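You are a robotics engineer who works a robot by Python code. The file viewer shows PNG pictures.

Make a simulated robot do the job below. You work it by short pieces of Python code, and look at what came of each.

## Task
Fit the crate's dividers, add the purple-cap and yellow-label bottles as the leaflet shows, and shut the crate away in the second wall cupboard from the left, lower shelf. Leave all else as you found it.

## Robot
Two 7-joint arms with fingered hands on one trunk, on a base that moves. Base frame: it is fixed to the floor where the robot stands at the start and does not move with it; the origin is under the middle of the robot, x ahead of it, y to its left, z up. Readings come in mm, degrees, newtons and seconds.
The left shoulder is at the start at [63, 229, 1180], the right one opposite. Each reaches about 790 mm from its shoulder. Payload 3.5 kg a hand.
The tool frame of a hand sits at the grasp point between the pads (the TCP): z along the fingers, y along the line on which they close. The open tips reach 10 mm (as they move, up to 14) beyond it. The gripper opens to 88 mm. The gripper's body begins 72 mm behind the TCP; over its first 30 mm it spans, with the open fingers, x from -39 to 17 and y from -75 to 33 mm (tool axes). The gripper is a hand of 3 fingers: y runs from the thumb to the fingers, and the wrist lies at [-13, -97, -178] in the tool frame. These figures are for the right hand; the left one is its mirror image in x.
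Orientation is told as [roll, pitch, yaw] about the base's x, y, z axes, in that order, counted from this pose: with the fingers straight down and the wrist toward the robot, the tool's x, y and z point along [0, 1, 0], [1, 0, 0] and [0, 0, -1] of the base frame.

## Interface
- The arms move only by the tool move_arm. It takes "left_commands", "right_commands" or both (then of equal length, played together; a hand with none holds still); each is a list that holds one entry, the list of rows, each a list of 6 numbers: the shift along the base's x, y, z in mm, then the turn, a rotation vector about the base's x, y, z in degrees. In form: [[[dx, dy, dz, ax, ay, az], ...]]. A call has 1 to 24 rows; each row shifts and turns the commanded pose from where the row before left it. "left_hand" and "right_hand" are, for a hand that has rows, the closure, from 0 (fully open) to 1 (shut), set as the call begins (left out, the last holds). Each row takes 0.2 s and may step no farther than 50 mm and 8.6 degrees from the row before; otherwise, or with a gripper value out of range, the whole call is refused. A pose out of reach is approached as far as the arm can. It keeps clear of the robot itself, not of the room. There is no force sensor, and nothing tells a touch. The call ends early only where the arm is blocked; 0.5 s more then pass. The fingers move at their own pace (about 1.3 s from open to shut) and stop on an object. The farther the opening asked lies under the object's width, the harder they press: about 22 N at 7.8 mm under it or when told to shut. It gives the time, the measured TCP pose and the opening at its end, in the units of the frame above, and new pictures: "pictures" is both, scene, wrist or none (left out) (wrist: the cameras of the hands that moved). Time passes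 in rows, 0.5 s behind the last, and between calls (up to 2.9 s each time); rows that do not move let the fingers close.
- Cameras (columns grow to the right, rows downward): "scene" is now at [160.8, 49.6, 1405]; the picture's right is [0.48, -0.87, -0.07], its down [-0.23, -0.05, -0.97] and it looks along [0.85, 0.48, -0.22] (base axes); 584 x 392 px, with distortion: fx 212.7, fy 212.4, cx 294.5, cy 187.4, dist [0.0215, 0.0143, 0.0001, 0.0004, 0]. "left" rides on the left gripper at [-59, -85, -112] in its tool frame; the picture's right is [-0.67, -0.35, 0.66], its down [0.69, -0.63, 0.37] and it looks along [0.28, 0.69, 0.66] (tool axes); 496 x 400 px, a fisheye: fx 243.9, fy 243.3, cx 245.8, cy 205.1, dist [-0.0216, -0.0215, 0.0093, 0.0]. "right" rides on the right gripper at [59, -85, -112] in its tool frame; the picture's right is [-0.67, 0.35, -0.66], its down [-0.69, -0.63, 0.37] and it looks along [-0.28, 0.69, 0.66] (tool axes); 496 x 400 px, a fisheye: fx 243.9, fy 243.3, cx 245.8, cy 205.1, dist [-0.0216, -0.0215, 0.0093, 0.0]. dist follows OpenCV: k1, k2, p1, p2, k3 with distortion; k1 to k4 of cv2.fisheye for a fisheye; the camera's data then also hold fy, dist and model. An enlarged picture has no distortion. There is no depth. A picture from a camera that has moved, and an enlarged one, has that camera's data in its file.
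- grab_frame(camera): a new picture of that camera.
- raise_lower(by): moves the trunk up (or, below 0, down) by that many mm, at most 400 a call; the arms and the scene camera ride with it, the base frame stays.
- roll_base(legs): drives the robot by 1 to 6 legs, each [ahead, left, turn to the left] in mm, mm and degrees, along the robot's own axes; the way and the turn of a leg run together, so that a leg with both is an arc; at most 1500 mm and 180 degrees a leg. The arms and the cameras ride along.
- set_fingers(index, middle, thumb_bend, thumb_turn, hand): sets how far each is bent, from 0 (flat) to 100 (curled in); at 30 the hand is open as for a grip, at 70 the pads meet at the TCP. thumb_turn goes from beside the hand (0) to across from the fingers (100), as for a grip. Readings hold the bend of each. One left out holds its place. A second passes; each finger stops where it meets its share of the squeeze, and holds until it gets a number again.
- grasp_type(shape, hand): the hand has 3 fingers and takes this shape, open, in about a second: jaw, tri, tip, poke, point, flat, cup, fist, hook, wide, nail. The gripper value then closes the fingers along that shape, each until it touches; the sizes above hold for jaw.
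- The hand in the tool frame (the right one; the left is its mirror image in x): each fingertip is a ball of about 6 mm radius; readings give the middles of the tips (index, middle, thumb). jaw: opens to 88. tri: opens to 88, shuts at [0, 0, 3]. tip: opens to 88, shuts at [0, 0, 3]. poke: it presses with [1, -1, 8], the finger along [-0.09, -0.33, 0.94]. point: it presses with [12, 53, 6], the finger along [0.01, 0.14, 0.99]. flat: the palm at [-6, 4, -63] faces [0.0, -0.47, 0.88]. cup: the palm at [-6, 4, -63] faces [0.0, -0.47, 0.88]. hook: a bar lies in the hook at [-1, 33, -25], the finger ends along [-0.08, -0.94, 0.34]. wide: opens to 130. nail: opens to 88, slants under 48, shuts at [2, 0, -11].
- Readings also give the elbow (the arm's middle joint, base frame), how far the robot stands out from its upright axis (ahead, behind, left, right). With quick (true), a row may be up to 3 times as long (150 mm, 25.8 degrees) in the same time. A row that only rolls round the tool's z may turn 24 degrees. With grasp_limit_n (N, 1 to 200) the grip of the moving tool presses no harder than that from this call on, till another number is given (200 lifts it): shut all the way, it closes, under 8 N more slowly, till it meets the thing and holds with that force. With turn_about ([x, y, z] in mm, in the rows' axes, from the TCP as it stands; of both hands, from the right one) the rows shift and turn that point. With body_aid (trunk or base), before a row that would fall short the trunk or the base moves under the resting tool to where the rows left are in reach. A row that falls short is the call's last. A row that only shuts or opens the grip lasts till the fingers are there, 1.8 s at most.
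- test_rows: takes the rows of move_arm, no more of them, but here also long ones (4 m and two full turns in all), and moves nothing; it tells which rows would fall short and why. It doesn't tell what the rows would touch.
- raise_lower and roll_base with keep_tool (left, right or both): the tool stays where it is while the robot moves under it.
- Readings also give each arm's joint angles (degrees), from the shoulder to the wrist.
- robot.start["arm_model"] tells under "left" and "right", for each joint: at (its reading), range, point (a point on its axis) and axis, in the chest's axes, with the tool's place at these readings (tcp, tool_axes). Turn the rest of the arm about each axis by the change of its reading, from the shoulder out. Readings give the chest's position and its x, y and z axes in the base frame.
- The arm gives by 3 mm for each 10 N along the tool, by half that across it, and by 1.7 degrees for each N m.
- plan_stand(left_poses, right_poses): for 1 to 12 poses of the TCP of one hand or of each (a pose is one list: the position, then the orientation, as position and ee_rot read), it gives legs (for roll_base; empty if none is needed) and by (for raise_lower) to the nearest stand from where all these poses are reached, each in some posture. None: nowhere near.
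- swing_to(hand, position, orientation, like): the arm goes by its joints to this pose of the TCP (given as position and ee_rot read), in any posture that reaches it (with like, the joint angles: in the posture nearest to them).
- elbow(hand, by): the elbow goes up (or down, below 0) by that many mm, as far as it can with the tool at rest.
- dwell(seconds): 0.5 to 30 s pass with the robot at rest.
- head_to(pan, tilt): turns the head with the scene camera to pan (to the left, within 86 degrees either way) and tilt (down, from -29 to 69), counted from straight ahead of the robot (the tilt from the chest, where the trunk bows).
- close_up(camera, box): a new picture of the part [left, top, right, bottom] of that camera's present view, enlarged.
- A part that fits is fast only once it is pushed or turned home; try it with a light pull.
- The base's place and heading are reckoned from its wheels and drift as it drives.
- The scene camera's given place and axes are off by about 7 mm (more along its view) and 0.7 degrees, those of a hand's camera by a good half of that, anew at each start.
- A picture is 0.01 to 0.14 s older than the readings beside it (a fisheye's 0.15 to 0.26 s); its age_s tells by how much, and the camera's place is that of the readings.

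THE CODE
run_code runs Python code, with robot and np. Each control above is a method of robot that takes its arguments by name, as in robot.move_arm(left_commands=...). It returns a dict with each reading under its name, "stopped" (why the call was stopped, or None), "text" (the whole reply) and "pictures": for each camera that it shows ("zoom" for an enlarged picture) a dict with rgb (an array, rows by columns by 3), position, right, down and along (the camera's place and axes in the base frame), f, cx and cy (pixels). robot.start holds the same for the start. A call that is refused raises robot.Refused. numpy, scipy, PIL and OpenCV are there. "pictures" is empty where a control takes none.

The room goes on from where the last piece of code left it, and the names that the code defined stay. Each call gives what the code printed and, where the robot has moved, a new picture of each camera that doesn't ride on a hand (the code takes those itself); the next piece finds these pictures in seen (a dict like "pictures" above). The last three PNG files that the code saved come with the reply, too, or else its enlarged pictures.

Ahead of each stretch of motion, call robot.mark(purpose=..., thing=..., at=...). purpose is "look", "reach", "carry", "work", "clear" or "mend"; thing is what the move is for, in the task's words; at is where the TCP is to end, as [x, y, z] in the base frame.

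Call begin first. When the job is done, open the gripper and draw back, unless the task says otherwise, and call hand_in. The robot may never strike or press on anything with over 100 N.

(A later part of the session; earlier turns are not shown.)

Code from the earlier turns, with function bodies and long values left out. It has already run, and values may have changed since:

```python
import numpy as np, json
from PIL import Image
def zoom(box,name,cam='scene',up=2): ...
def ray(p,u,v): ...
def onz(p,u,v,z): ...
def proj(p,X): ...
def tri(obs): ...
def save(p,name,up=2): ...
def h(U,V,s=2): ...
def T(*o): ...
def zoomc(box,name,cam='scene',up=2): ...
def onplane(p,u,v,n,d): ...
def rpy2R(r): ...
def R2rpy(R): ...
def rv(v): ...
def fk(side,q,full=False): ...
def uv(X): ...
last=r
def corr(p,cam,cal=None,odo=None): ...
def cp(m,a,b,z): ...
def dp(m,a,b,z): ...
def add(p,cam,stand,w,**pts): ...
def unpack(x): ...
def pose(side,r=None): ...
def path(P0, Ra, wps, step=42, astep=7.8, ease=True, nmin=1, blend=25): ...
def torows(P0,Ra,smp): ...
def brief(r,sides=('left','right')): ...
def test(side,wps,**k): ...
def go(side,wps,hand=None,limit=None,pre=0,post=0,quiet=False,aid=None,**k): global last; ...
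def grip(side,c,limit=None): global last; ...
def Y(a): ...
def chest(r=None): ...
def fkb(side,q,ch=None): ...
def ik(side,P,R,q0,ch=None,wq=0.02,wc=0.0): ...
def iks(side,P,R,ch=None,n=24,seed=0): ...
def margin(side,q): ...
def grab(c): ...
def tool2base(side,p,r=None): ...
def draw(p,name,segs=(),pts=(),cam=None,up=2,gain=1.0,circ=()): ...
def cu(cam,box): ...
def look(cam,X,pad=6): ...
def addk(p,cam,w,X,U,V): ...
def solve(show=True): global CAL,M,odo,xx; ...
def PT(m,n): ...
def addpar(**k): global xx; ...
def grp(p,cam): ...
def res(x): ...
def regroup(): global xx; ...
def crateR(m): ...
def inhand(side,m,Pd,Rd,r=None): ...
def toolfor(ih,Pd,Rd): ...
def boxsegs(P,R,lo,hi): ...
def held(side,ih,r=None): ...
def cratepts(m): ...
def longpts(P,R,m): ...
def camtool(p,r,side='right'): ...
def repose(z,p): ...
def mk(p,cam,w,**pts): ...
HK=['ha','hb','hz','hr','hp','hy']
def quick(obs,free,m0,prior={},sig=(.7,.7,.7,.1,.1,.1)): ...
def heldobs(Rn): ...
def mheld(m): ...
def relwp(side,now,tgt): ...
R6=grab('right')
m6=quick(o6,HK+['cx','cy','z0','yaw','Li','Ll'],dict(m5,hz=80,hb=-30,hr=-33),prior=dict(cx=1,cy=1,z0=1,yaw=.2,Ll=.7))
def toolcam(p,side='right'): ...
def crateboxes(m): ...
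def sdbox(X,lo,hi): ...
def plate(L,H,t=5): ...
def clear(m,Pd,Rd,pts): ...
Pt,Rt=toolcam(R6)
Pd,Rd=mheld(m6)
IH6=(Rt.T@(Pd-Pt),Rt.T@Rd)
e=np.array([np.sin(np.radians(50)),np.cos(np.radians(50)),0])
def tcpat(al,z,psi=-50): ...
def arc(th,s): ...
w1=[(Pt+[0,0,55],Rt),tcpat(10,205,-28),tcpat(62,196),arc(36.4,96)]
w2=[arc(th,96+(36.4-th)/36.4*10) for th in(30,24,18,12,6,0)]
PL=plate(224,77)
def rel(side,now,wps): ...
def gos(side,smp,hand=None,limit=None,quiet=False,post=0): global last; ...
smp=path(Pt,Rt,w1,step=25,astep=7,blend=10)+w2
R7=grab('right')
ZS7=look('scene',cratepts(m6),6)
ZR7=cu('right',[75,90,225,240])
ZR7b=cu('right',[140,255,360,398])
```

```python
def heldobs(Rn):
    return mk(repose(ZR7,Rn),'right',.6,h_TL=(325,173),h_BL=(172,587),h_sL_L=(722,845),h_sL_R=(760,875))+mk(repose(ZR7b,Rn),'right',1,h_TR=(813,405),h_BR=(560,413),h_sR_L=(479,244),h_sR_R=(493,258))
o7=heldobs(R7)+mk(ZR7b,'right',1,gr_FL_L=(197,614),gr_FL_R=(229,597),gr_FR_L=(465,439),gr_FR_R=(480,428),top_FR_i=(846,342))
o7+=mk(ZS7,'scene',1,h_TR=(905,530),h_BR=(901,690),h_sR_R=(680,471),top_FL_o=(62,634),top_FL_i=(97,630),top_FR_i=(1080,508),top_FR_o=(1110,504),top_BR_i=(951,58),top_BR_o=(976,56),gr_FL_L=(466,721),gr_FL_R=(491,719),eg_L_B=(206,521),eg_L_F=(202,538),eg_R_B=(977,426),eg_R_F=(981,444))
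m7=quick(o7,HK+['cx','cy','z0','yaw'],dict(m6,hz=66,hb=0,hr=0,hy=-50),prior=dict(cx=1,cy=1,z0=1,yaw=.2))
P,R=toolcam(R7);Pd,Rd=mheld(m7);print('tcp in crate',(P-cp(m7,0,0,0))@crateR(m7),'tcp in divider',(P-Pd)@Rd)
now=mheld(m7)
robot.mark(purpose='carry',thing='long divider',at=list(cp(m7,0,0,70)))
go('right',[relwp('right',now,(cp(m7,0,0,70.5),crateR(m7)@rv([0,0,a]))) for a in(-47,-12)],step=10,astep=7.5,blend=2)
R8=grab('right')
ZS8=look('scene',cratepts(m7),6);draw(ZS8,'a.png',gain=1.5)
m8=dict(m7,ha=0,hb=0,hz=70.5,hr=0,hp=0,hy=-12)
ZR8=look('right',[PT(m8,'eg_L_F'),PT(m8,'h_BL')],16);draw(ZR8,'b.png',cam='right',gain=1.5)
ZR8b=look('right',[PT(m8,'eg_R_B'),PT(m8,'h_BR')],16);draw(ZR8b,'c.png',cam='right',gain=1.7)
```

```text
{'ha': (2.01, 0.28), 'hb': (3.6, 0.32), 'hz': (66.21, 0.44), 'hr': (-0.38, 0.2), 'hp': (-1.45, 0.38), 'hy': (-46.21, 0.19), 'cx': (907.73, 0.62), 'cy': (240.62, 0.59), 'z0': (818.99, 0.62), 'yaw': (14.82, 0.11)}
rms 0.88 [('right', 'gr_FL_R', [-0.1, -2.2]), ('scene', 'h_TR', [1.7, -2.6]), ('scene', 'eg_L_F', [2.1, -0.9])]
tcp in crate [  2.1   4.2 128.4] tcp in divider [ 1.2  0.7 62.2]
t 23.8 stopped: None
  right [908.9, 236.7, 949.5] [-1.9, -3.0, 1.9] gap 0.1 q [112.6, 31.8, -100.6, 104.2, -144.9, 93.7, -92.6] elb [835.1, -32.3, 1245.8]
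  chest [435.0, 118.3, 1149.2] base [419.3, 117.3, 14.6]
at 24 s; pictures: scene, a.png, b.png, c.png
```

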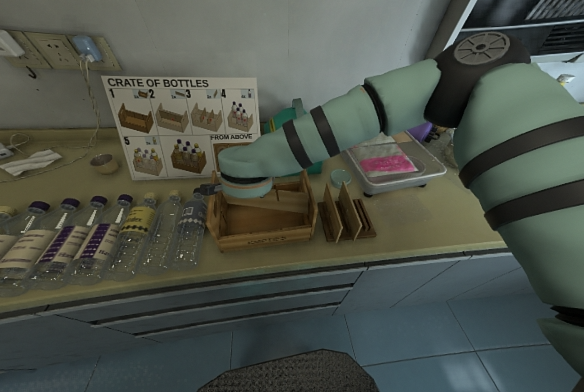

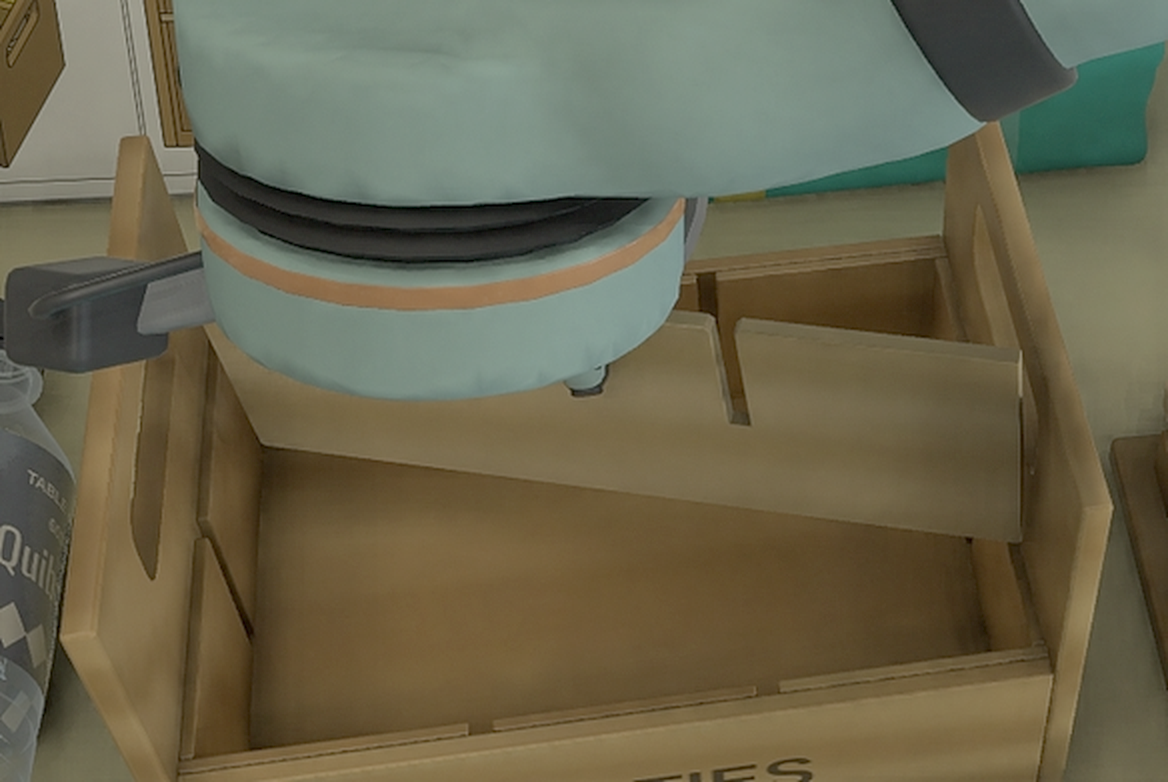

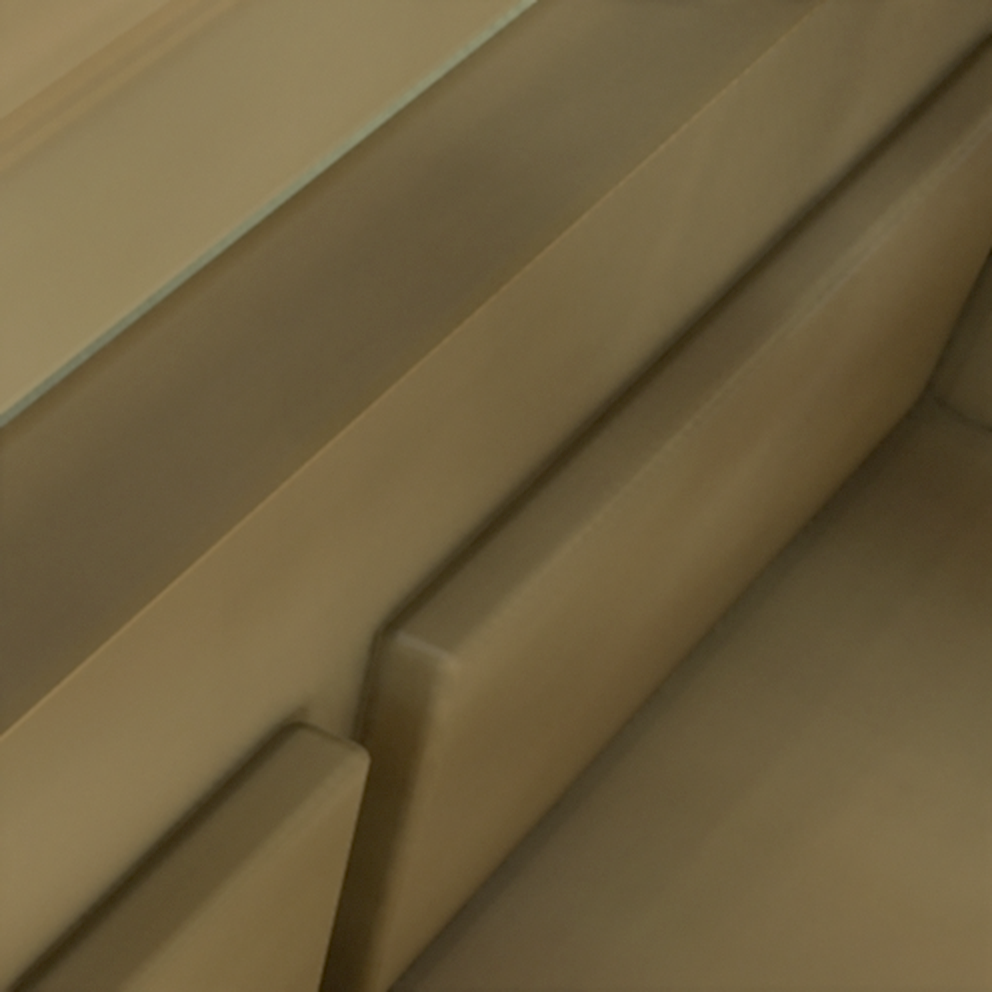

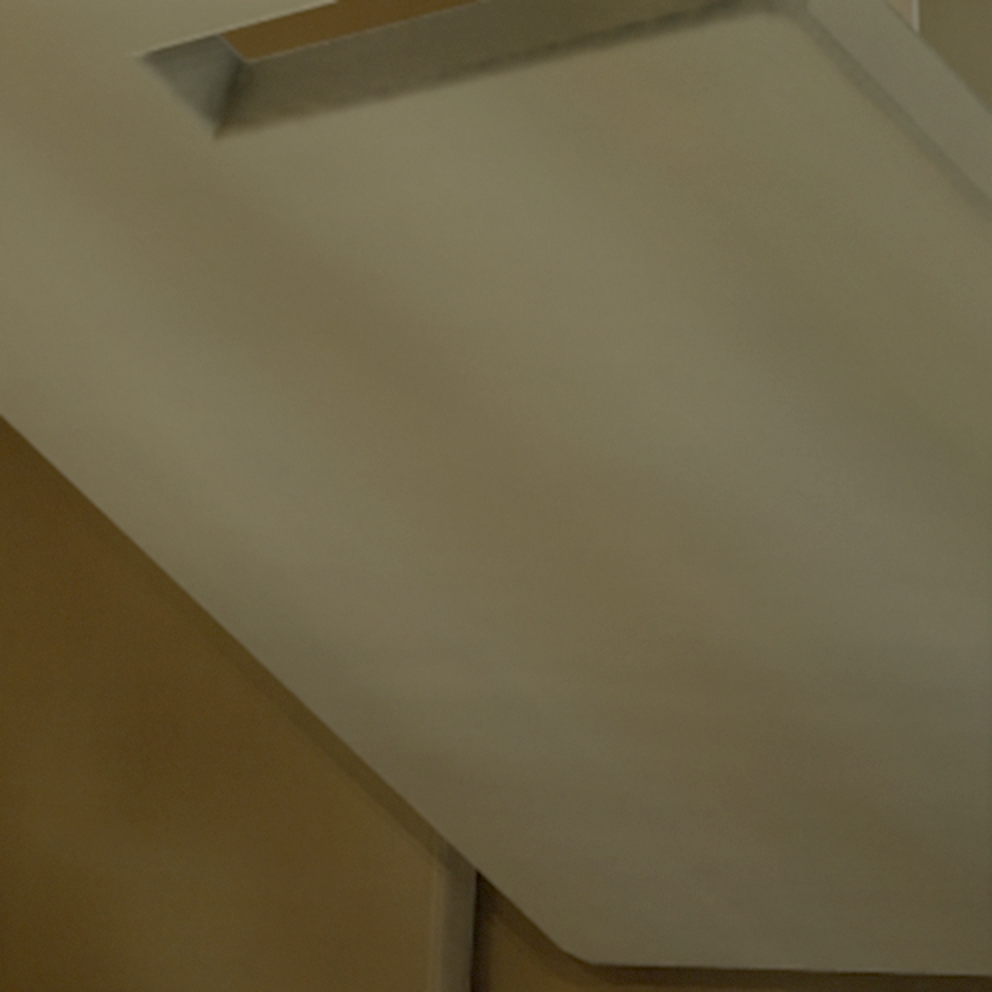

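```python
def anag(p,q,name):
    a=p['rgb'].mean(2);b=q['rgb'].mean(2);im=np.stack([a,b,b],2).clip(0,255)
    Image.fromarray((255*(im/255)**.7).astype(np.uint8)).resize((a.shape[1]*2,a.shape[0]*2),Image.LANCZOS).save(name)
anag(R7,R8,'a.png')
draw(R8,'b.png',cam='right',pts=cratepts(m8)+longpts(*mheld(m8),m8),gain=1.5)
draw(ZS8,'c.png',cam='scene',pts=cratepts(m8)+longpts(*mheld(m8),m8),gain=1.5)
P,R=toolcam(R8);print((P-cp(m7,0,0,0))@crateR(m7),R2rpy(R))
```

```text
[  0.3  -2.4 129.3] [-1.9 -3.1  1.9]
at 24 s; pictures: a.png, b.png, c.png
```

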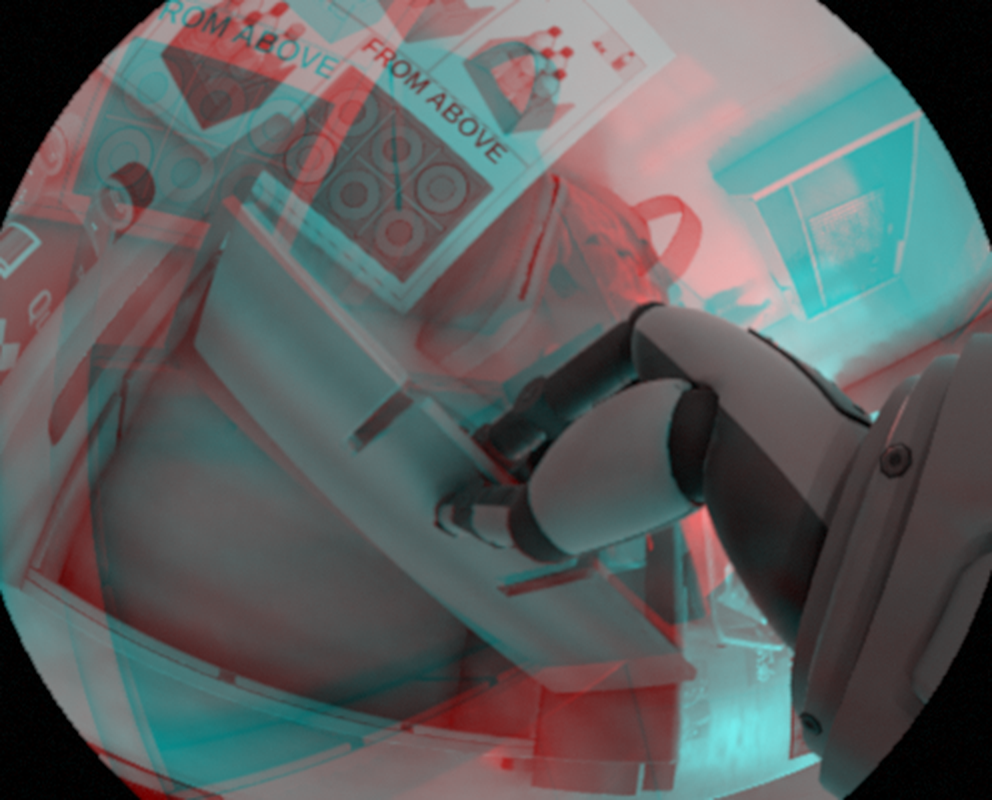

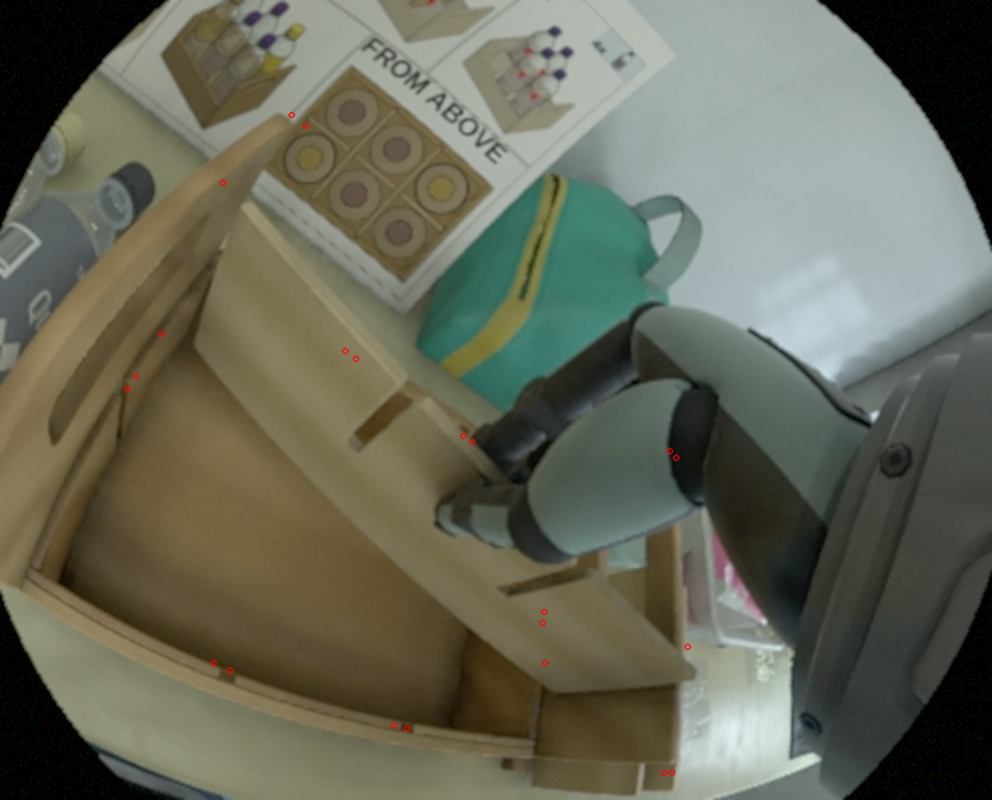

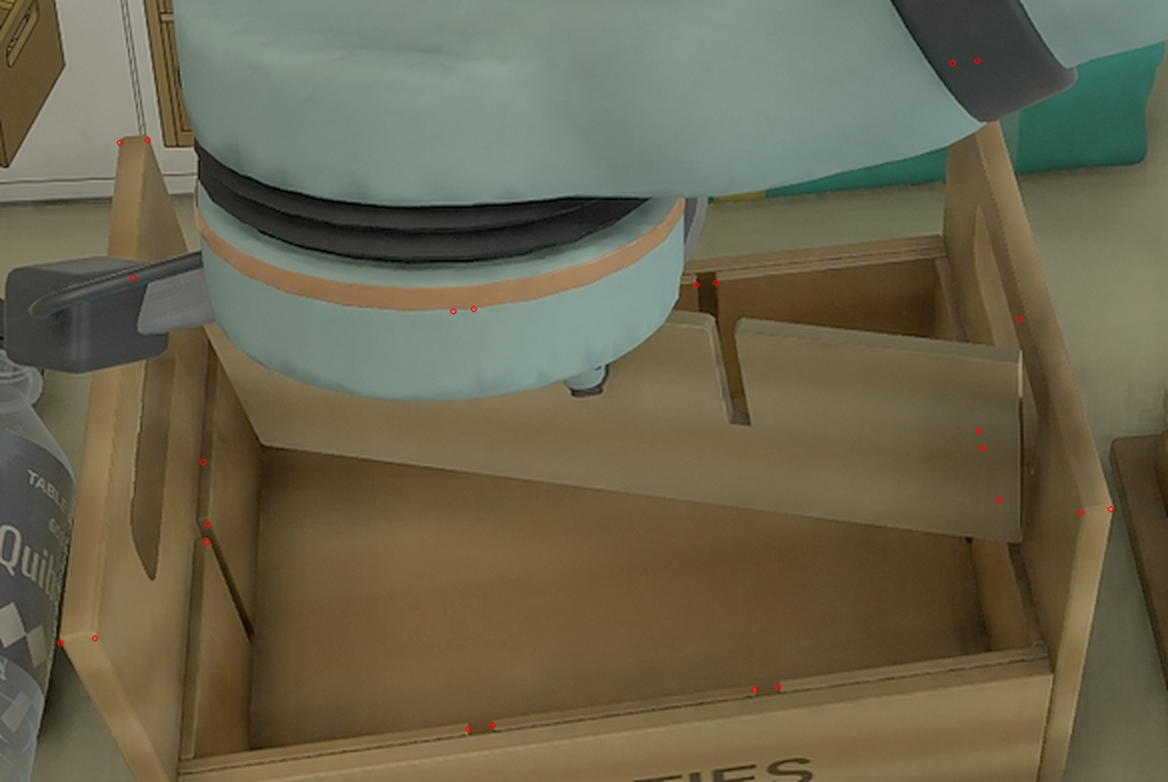

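```python
o8=mk(ZS8,'scene',1,h_BL=(262,444),h_BR=(1021,543),h_TR=(1019,361),h_sR_L=(731,425),h_sR_R=(751,426),top_BL_o=(120,138),top_BL_i=(147,136),top_FL_o=(61,638),top_FL_i=(96,634),top_FR_i=(1083,509),top_FR_o=(1113,505),gr_FL_L=(468,724),gr_FL_R=(493,722),gr_FR_L=(755,686),gr_FR_R=(779,684),eg_L_B=(206,523),eg_L_F=(203,540))
o8+=mk(R8,'right',1,h_TL=(243,205),h_BL=(195,343),h_BR=(553,691),h_TR=(695,679),h_sL_L=(347,441),h_sL_R=(359,451),gr_FL_L=(221,668),gr_FL_R=(237,676),gr_FR_L=(402,724),gr_FR_R=(414,727),top_BL_o=(283,113))
o8+=mk(ZR8,'right',.2,eg_L_F=(370,757),eg_L_B=(452,660))+mk(ZR8b,'right',.2,h_sR_L=(135,54),h_sR_R=(217,138),h_BR=(577,964))
m8=quick(o8,HK+['cx','cy','z0','yaw'],dict(m8,hy=-19),prior=dict(cx=1,cy=1,z0=1,yaw=.2),sig=(1.2,1.2,1.2,.12,.12,.12))
for n in('h_BL','h_BR','h_TL','h_TR'): print(n,(PT(m8,n)-cp(m8,0,0,0))@crateR(m8))
P,R=toolcam(R8);Pd,Rd=mheld(m8);print('tcp in crate',(P-cp(m8,0,0,0))@crateR(m8),'tcp in divider',(P-Pd)@Rd,last['right_fingertips'])
```

```text
{'ha': (-1.57, 0.48), 'hb': (-7.8, 0.28), 'hz': (64.76, 0.58), 'hr': (-4.84, 0.24), 'hp': (-0.48, 0.47), 'hy': (-21.06, 0.22), 'cx': (907.6, 0.77), 'cy': (240.56, 0.76), 'z0': (819.68, 0.84), 'yaw': (15.39, 0.29)}
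rms 0.89 [('right', 'eg_L_F', [2.5, -2.9]), ('right', 'eg_L_B', [2.3, -0.7])]
h_BL [36.3 97.2 55.6]
h_BR [ -44.1 -111.    73.8]
h_TL [ 36.9 103.7 132.4]
h_TR [ -43.6 -104.5  150.5]
tcp in crate [  0.4  -2.4 128.6] tcp in divider [ 1.4  0.5 64.1] [[5.3, 3.3, 3.0], [-10.8, 2.2, 2.7], [1.7, -8.4, 3.4]]
at 24 s; pictures: none, as the robot has not moved
```

```python
now=mheld(m8)
go('right',[relwp('right',now,(cp(m8,0,0,72),crateR(m8)@rv([0,0,-20])))],step=6,astep=3)
R9=grab('right');anag(R8,R9,'a.png')
ZS9=look('scene',cratepts(m8),6);draw(ZS9,'b.png',gain=1.5)
draw(R9,'c.png',gain=1.5)
P,R=toolcam(R9);print((P-cp(m8,0,0,0))@crateR(m8),R2rpy(R),last['right_fingertips'])
```

```text
t 24.7 stopped: None
  right [910.6, 241.4, 956.9] [3.2, -2.3, 2.9] gap 0.1 q [110.9, 35.1, -98.3, 106.6, -146.2, 90.1, -90.3] elb [837.9, -48.1, 1245.3]
  chest [435.2, 118.1, 1149.1] base [419.3, 117.3, 14.6]
[  2.4  -0.2 136.7] [ 3.  -2.4  2.8] [[5.3, 3.3, 3.0], [-11.9, 1.6, 2.6], [0.7, -9.0, 2.7]]
at 25 s; pictures: scene, a.png, b.png, c.png
```

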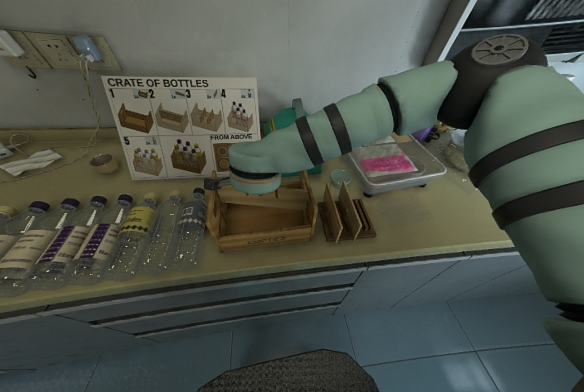

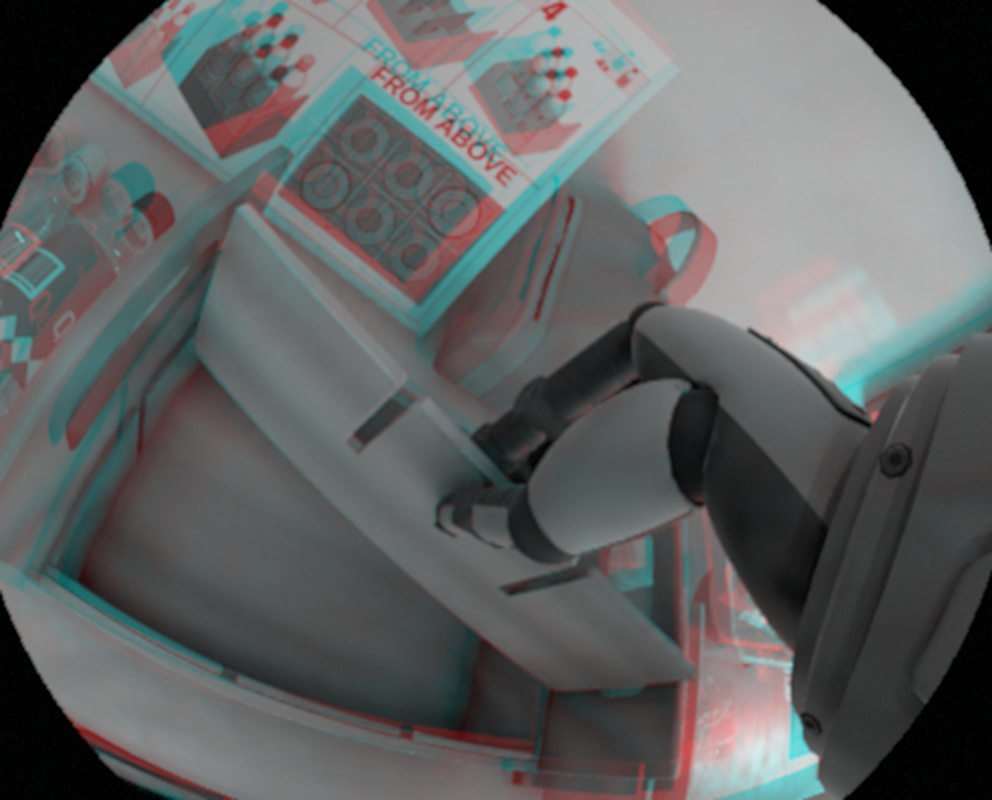

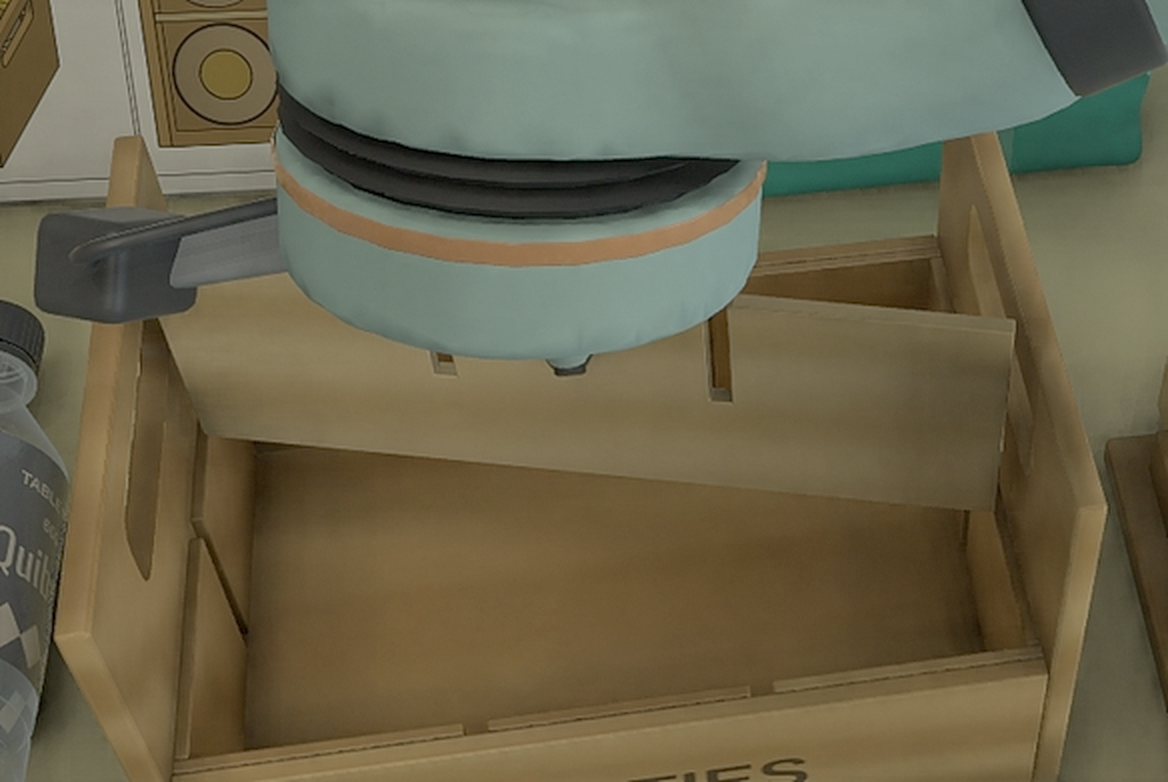

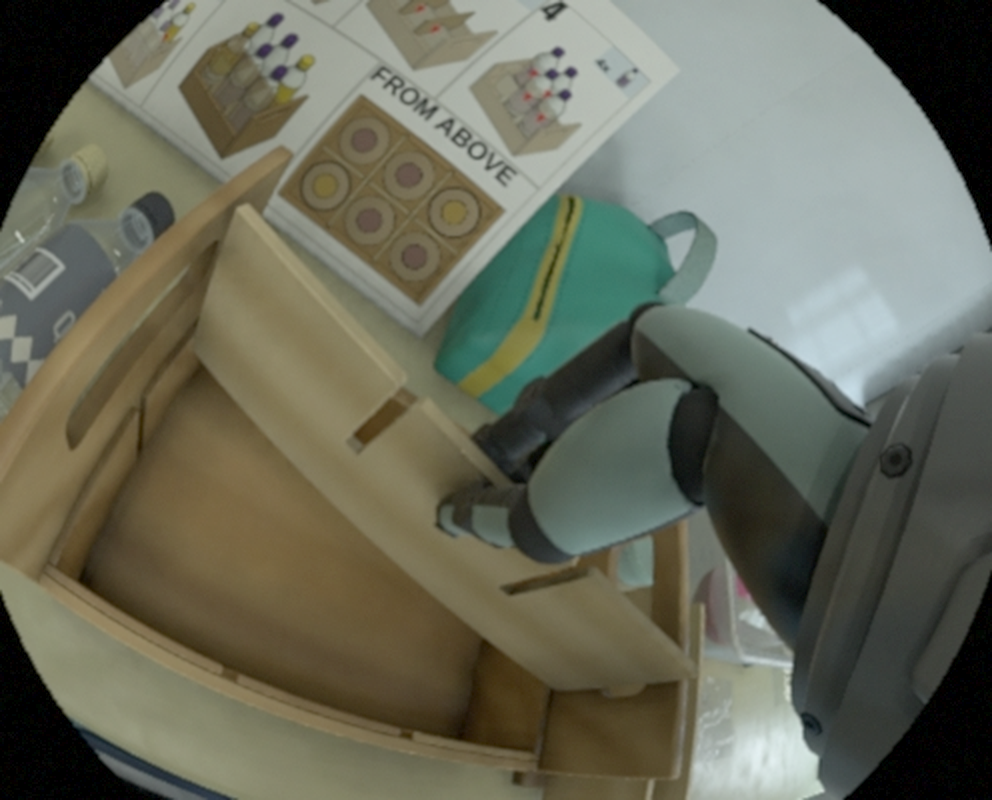

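```python
o9=mk(ZS9,'scene',1,h_BL=(205,433),h_BR=(996,513),h_TR=(1014,331),h_sL_L=(434,373),h_sL_R=(456,375),h_sR_L=(710,401),h_sR_R=(733,403),top_BL_o=(114,137),top_BL_i=(140,135),top_FL_o=(54,638),top_FL_i=(89,634),top_FR_i=(1076,508),top_FR_o=(1106,504),gr_FL_L=(462,724),gr_FL_R=(488,721),gr_FR_L=(749,686),gr_FR_R=(773,683),eg_L_B=(200,522),eg_L_F=(197,539))
o9+=mk(R9,'right',1,h_TL=(240,206),h_BL=(193,346),h_BR=(555,691),h_TR=(694,677),h_sL_L=(346,442),h_sL_R=(358,452),h_sR_L=(499,588),h_sR_R=(509,597),gr_FL_L=(223,665),gr_FL_R=(238,674),gr_FR_L=(402,730),gr_FR_R=(415,734),top_BL_o=(281,146),eg_L_F=(139,409))
m9=quick(o9,HK+['cx','cy','z0','yaw'],dict(m8,hy=-20,hr=0,hb=0,hz=72),prior=dict(cx=1,cy=1,z0=1,yaw=.4),sig=(1.2,1.2,1.2,.12,.12,.12))
now=mheld(m9)
go('right',[relwp('right',now,(cp(m9,0,0,71),crateR(m9)@rv([0,0,a]))) for a in(-14,-.5)],step=6,astep=4,blend=1)
R10=grab('right');anag(R9,R10,'a.png')
m10=dict(m9,ha=0,hb=0,hz=71,hr=0,hp=0,hy=0)
ZS10=look('scene',cratepts(m9),6);draw(ZS10,'a.png',gain=1.5)
ZR10=look('right',[PT(m10,'eg_L_F'),PT(m10,'h_BL')],22);draw(ZR10,'b.png',cam='right',gain=1.5)
ZR10b=look('right',[PT(m10,'eg_R_F'),PT(m10,'h_BR')],22);draw(ZR10b,'c.png',cam='right',gain=1.7)
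```

```text
{'ha': (-1.34, 0.67), 'hb': (-0.62, 0.27), 'hz': (73.17, 0.65), 'hr': (-0.5, 0.28), 'hp': (0.21, 0.74), 'hy': (-16.71, 0.3), 'cx': (908.14, 0.79), 'cy': (240.47, 0.77), 'z0': (820.52, 0.87), 'yaw': (14.89, 0.15)}
rms 0.93 [('scene', 'h_BR', [-0.1, 2.9]), ('right', 'h_BL', [-2.4, 0.6]), ('right', 'h_TR', [1.8, -1.6]), ('right', 'top_BL_o', [2.1, 1.0]), ('right', 'eg_L_F', [2.1, 1.0])]
t 26.3 stopped: None
  right [912.0, 242.3, 954.4] [3.7, -2.5, 18.8] gap 0.1 q [108.4, 41.1, -96.6, 110.2, -146.6, 77.9, -99.4] elb [846.7, -81.7, 1236.7]
  chest [437.8, 119.3, 1145.4] base [419.3, 117.3, 14.6]
at 26 s; pictures: scene, a.png, b.png, c.png
```

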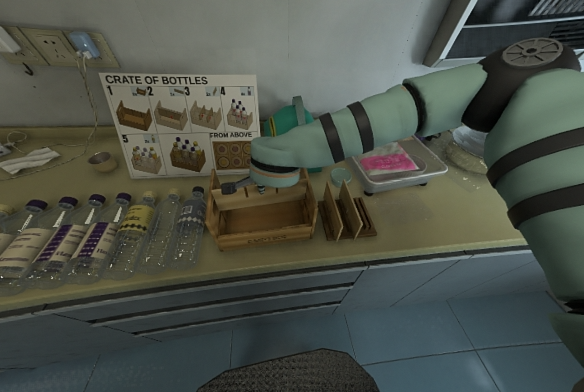

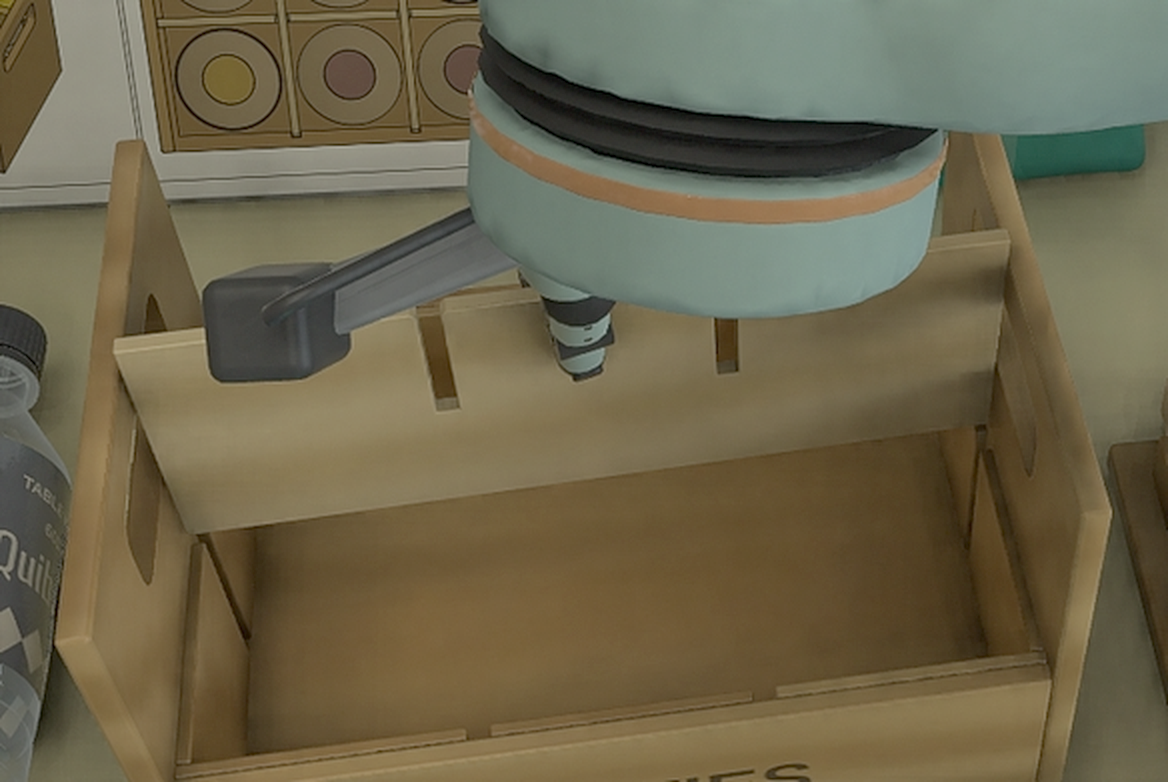

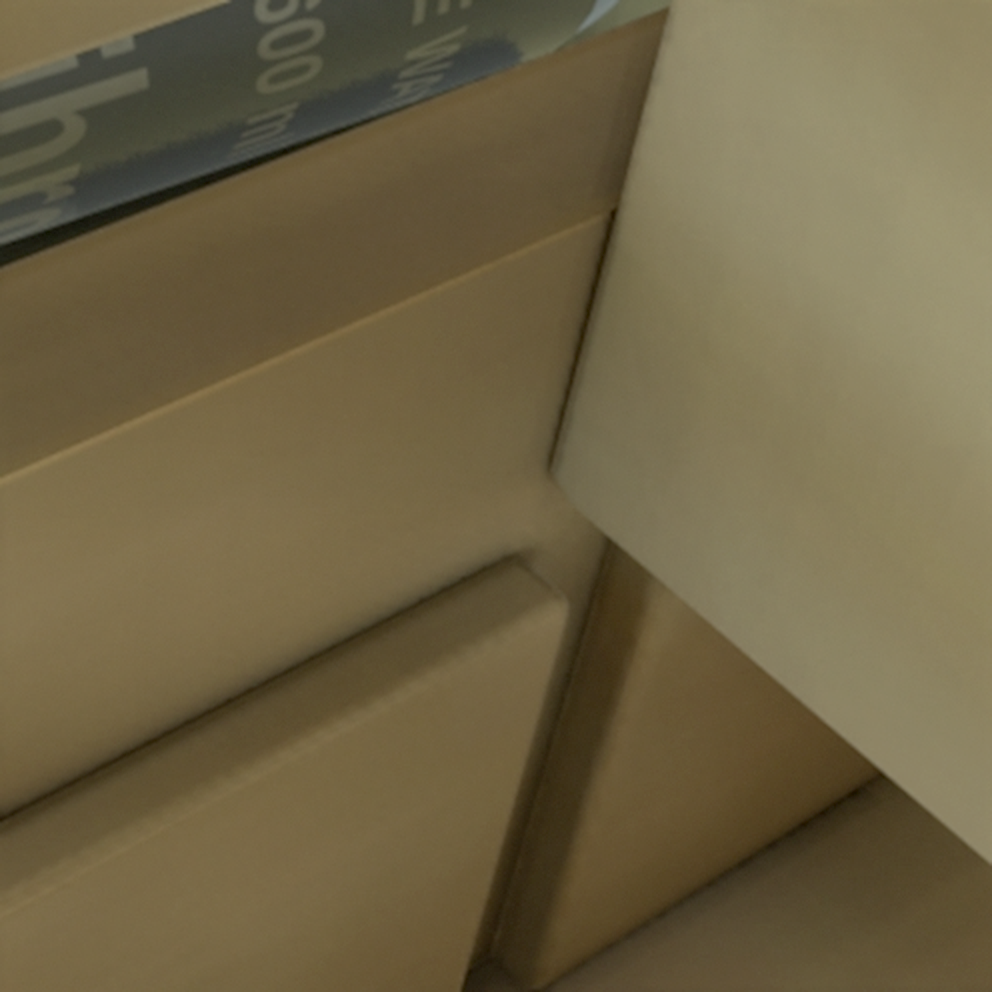

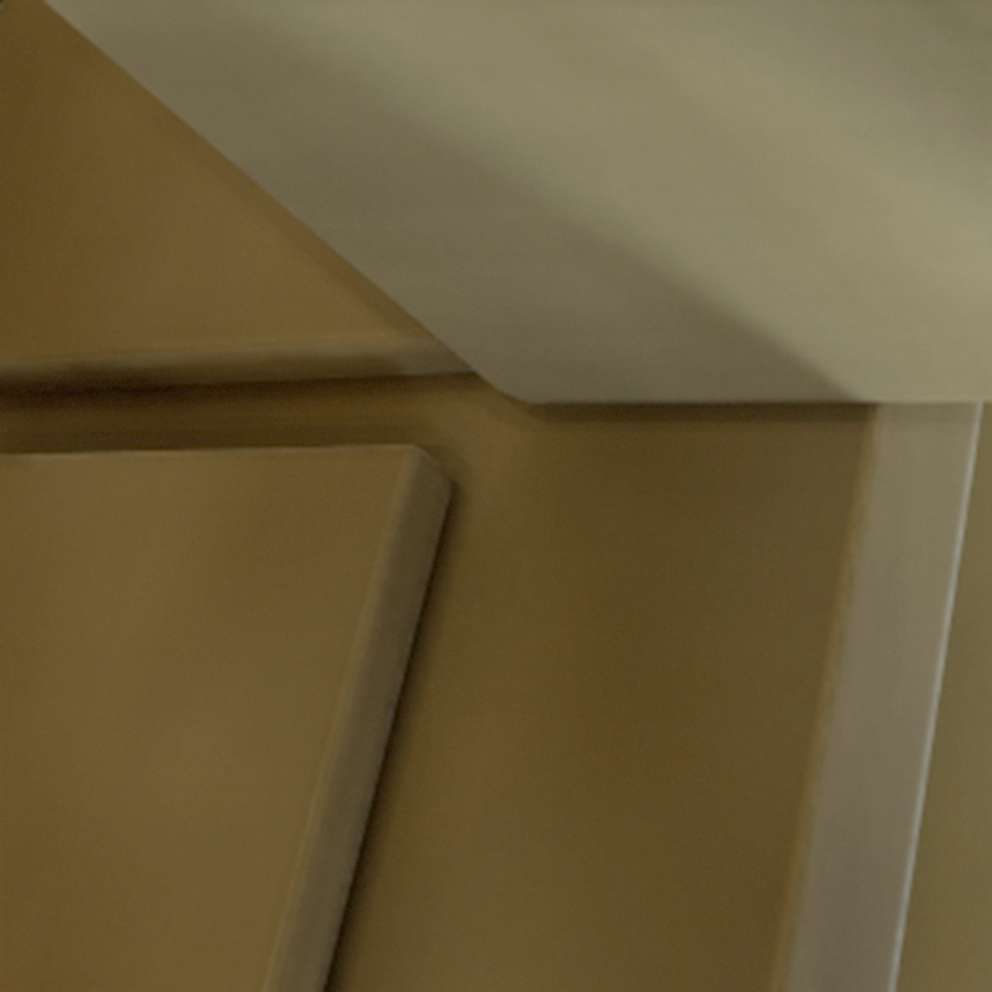

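```python
def onb(q,m,px,b):
    n=crateR(m)[:,1];X=onplane(q,*h(*px),n,cp(m,0,b,0)@n);return (X-cp(m,0,0,0))@crateR(m)
def ona(q,m,px,a):
    n=crateR(m)[:,0];X=onplane(q,*h(*px),n,cp(m,a,0,0)@n);return (X-cp(m,0,0,0))@crateR(m)
def onh(q,m,px,z): return (onz(q,*h(*px),m['z0']+z)-cp(m,0,0,0))@crateR(m)
q=corr(ZR10,'right')
print('L div',onb(q,m10,(551,473),112),onb(q,m10,(668,20),112),' grooveF',onb(q,m10,(519,556),112.4),onb(q,m10,(567,597),109),' grooveB',onb(q,m10,(607,545),112.4),onb(q,m10,(492,950),112.4))
q=corr(ZR10b,'right')
print('R div',onb(q,m10,(515,402),-111.7),onb(q,m10,(980,402),-111.7),' grooveF',onb(q,m10,(455,483),-112.4),onb(q,m10,(416,446),-109),' grooveB',onb(q,m10,(470,373),-112.4),onb(q,m10,(20,396),-112.4))
q=corr(ZS10,'scene')
print('scene L',onb(q,m10,(188,535),112),onb(q,m10,(114,352),112),onb(q,m10,(201,544),109),' R',onb(q,m10,(989,424),-112),onb(q,m10,(1009,242),-112),onb(q,m10,(985,450),-109))
```

```text
L div [ -2.3 112.   71.3] [ -2.4 112.  110. ]  grooveF [ -2.4 112.4  62.3] [ -2.8 109.   63. ]  grooveB [  3.6 112.4  57.8] [  4.  112.4   2.7]
R div [   0.5 -111.7   70.1] [  -0.2 -111.7  104.7]  grooveF [  -3.7 -112.4   66. ] [  -3.4 -109.    65.8]  grooveB [   2.7 -112.4   64.9] [   2.3 -112.4   21.3]
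scene L [ -2.8 112.   69.1] [ -2.3 112.  145.5] [ -4.6 109.   66.7]  R [   1.1 -112.    70.5] [   0.1 -112.   147.8] [  -7.8 -109.    70.3]
at 26 s; pictures: none, as the robot has not moved
```

```python
def step(side,m,d,rot=(0,0,0),piv=None):
    # relative step in crate axes, turning about piv (base frame; default TCP)
    P,R=pose(side);D=crateR(m)@rv(rot)@crateR(m).T;piv=P if piv is None else piv
    return piv+D@(P-piv)+crateR(m)@np.array(d,float),D@R
gos('right',[step('right',m10,(-1.5,0,z),(0,0,-.97)) for z in(-1,-2,-5,-8,-11)])
R11=grab('right')
m11=dict(m10,hz=60)
ZS11=look('scene',cratepts(m9),6);draw(ZS11,'a.png',gain=1.5)
ZR11=look('right',[PT(m11,'eg_L_F'),PT(m11,'h_BL')],22);draw(ZR11,'b.png',cam='right',gain=1.5)
ZR11b=look('right',[PT(m11,'eg_R_F'),PT(m11,'h_BR')],22);draw(ZR11b,'c.png',cam='right',gain=1.7)
```

```text
t 27.5 stopped: None
  right [909.3, 241.9, 947.4] [3.8, -2.5, 18.0] gap 0.1 q [107.8, 40.3, -97.1, 110.1, -147.8, 78.5, -98.0] elb [844.2, -82.0, 1231.3]
  chest [435.8, 119.3, 1145.2] base [419.3, 117.3, 14.6]
at 28 s; pictures: scene, a.png, b.png, c.png
```

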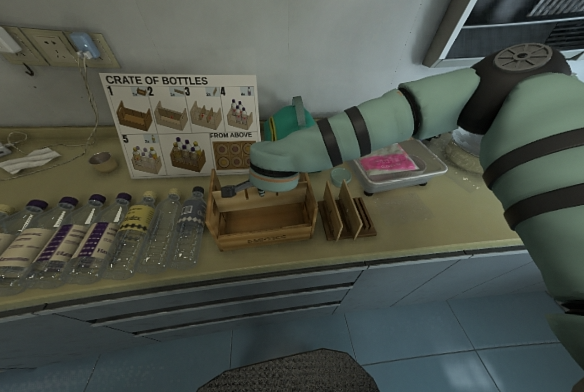

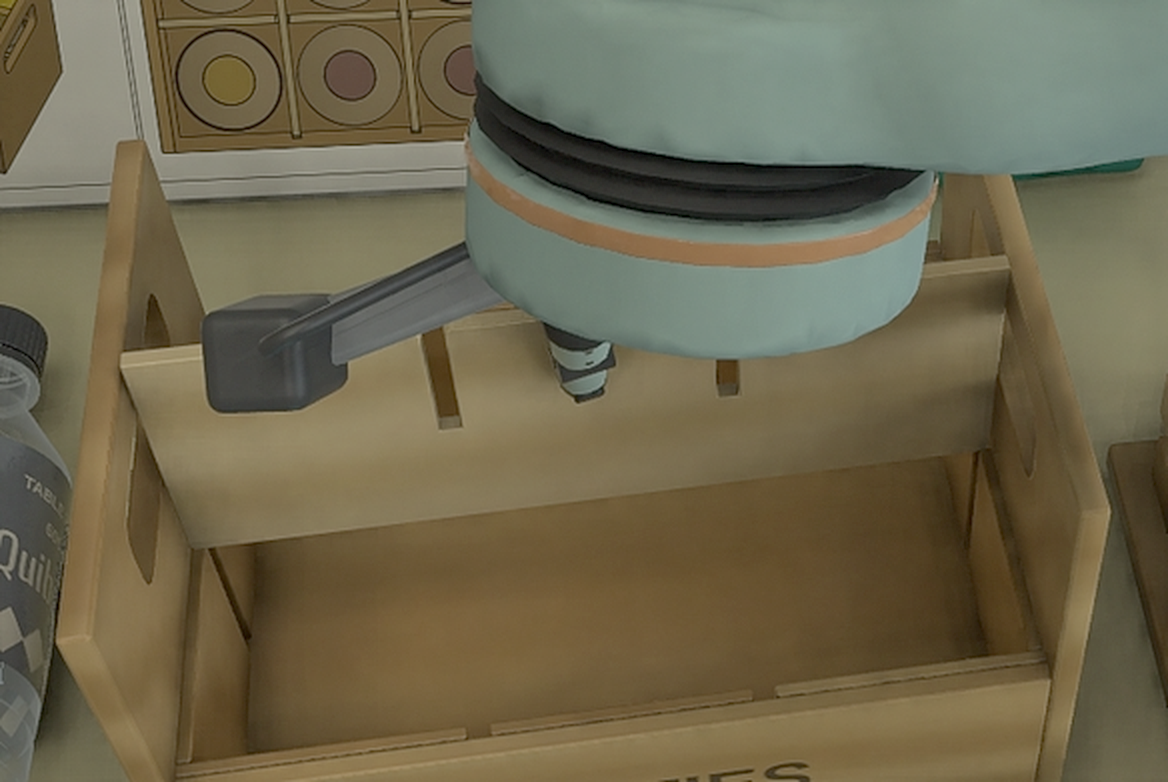

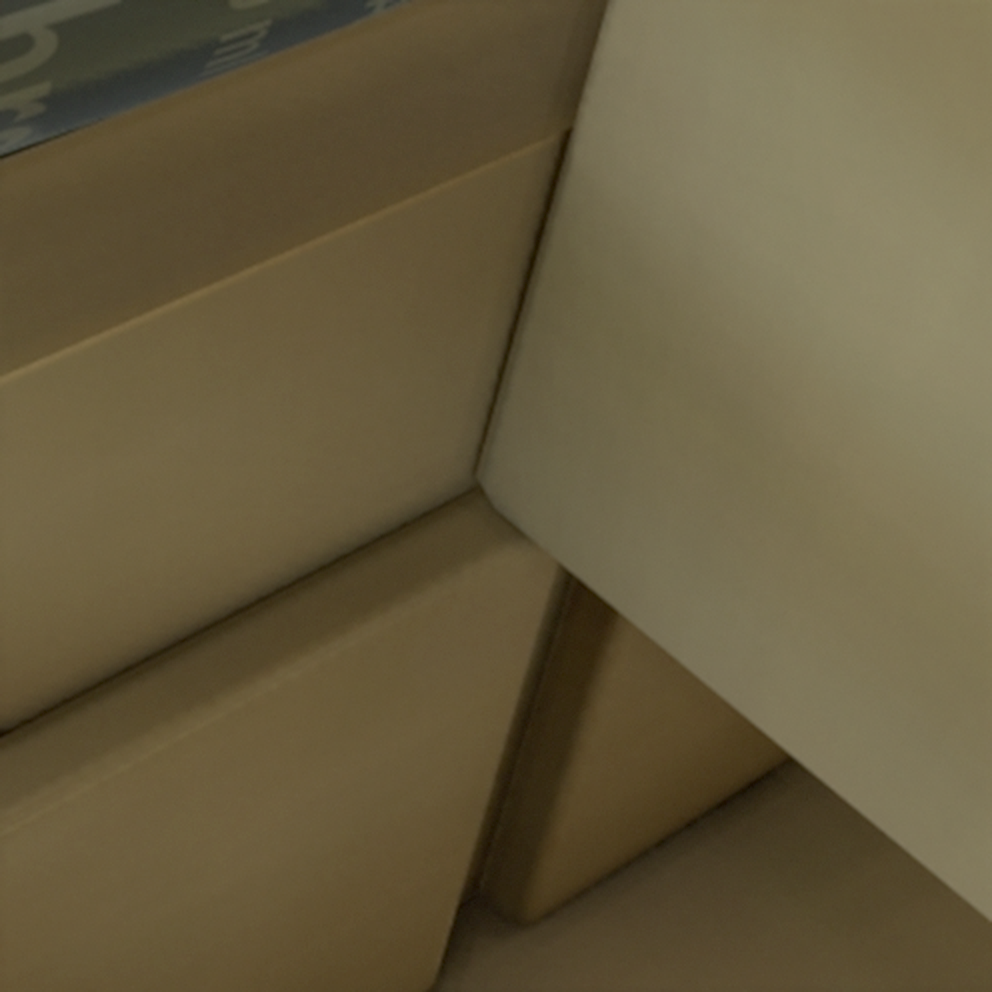

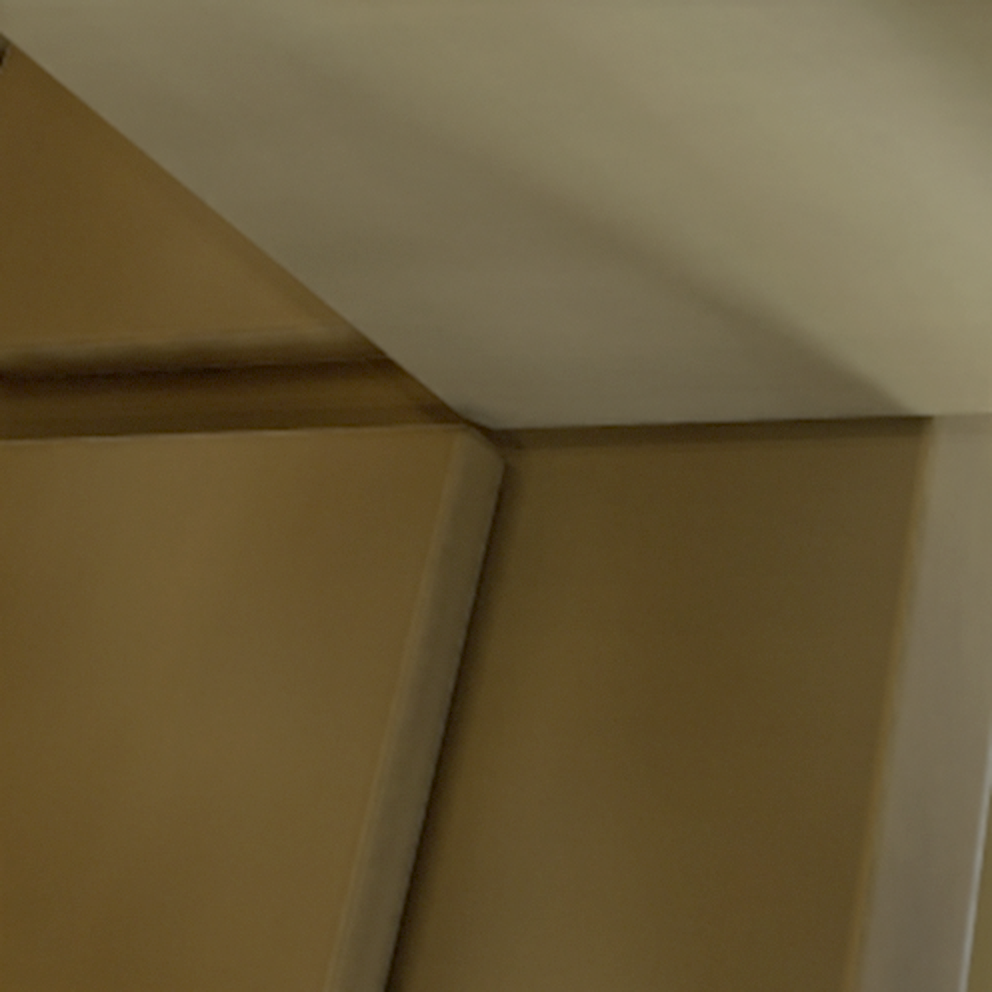

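```python
q=corr(ZR11,'right')
print('L div',onb(q,m10,(477,478),112.1),onb(q,m10,(609,10),112.1),' grooveF',onb(q,m10,(562,570),109),onb(q,m10,(440,985),109),' grooveB',onb(q,m10,(573,578),112.4),onb(q,m10,(482,890),112.4),onb(q,m10,(618,615),109),onb(q,m10,(530,920),109))
q=corr(ZR11b,'right')
print('R div',onb(q,m10,(500,429),-111.7),onb(q,m10,(980,414),-111.7),' grooveF',onb(q,m10,(505,463),-112.4),onb(q,m10,(466,426),-109),' grooveB',onb(q,m10,(380,358),-112.4),onb(q,m10,(20,380),-112.4))
q=corr(ZS11,'scene')
print('scene L',onb(q,m10,(191,549),112),onb(q,m10,(121,366),112),' R',onb(q,m10,(988,447),-112),onb(q,m10,(1007,267),-112))
```

```text
L div [ -6.2 112.1  67.9] [ -5.3 112.1 106.2]  grooveF [ -2.9 109.   59.6] [ -2.8 109.    5.3]  grooveB [  2.9 112.4  48.1] [  3.2 112.4   6.3] [  2.5 109.   49.1] [  3.5 109.    6.7]
R div [  -1.7 -111.7   63.8] [  -1.7 -111.7   99.5]  grooveF [  -3.3 -112.4   64.1] [  -2.9 -109.    63.9]  grooveB [   3.4 -112.4   50.9] [   3.2 -112.4   14.7]
scene L [ -5.4 112.   65.9] [ -2.2 112.  140. ]  R [  -1.1 -112.    62.4] [  -1.4 -112.   139.7]
at 28 s; pictures: none, as the robot has not moved
```

```python
gos('right',[step('right',m10,(.5,0,3),(0,0,-.5)),step('right',m10,(1.3,0,3),(0,0,-1.3)),step('right',m10,(1.3,0,1.5),(0,0,-1.3))])
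R12=grab('right')
ZS12=look('scene',cratepts(m9),6);draw(ZS12,'a.png',gain=1.5)
ZR12=look('right',[PT(m11,'eg_L_F'),PT(m11,'h_BL')],22);draw(ZR12,'b.png',cam='right',gain=1.5)
ZR12b=look('right',[PT(m11,'eg_R_F'),PT(m11,'h_BR')],22);draw(ZR12b,'c.png',cam='right',gain=1.7)
```

```text
t 28.3 stopped: None
  right [909.8, 241.5, 946.7] [3.7, -2.4, 16.6] gap 0.1 q [108.0, 39.9, -97.1, 109.7, -147.6, 79.4, -97.4] elb [845.7, -77.8, 1231.2]
  chest [435.7, 119.6, 1145.1] base [419.3, 117.3, 14.6]
at 28 s; pictures: scene, a.png, b.png, c.png
```

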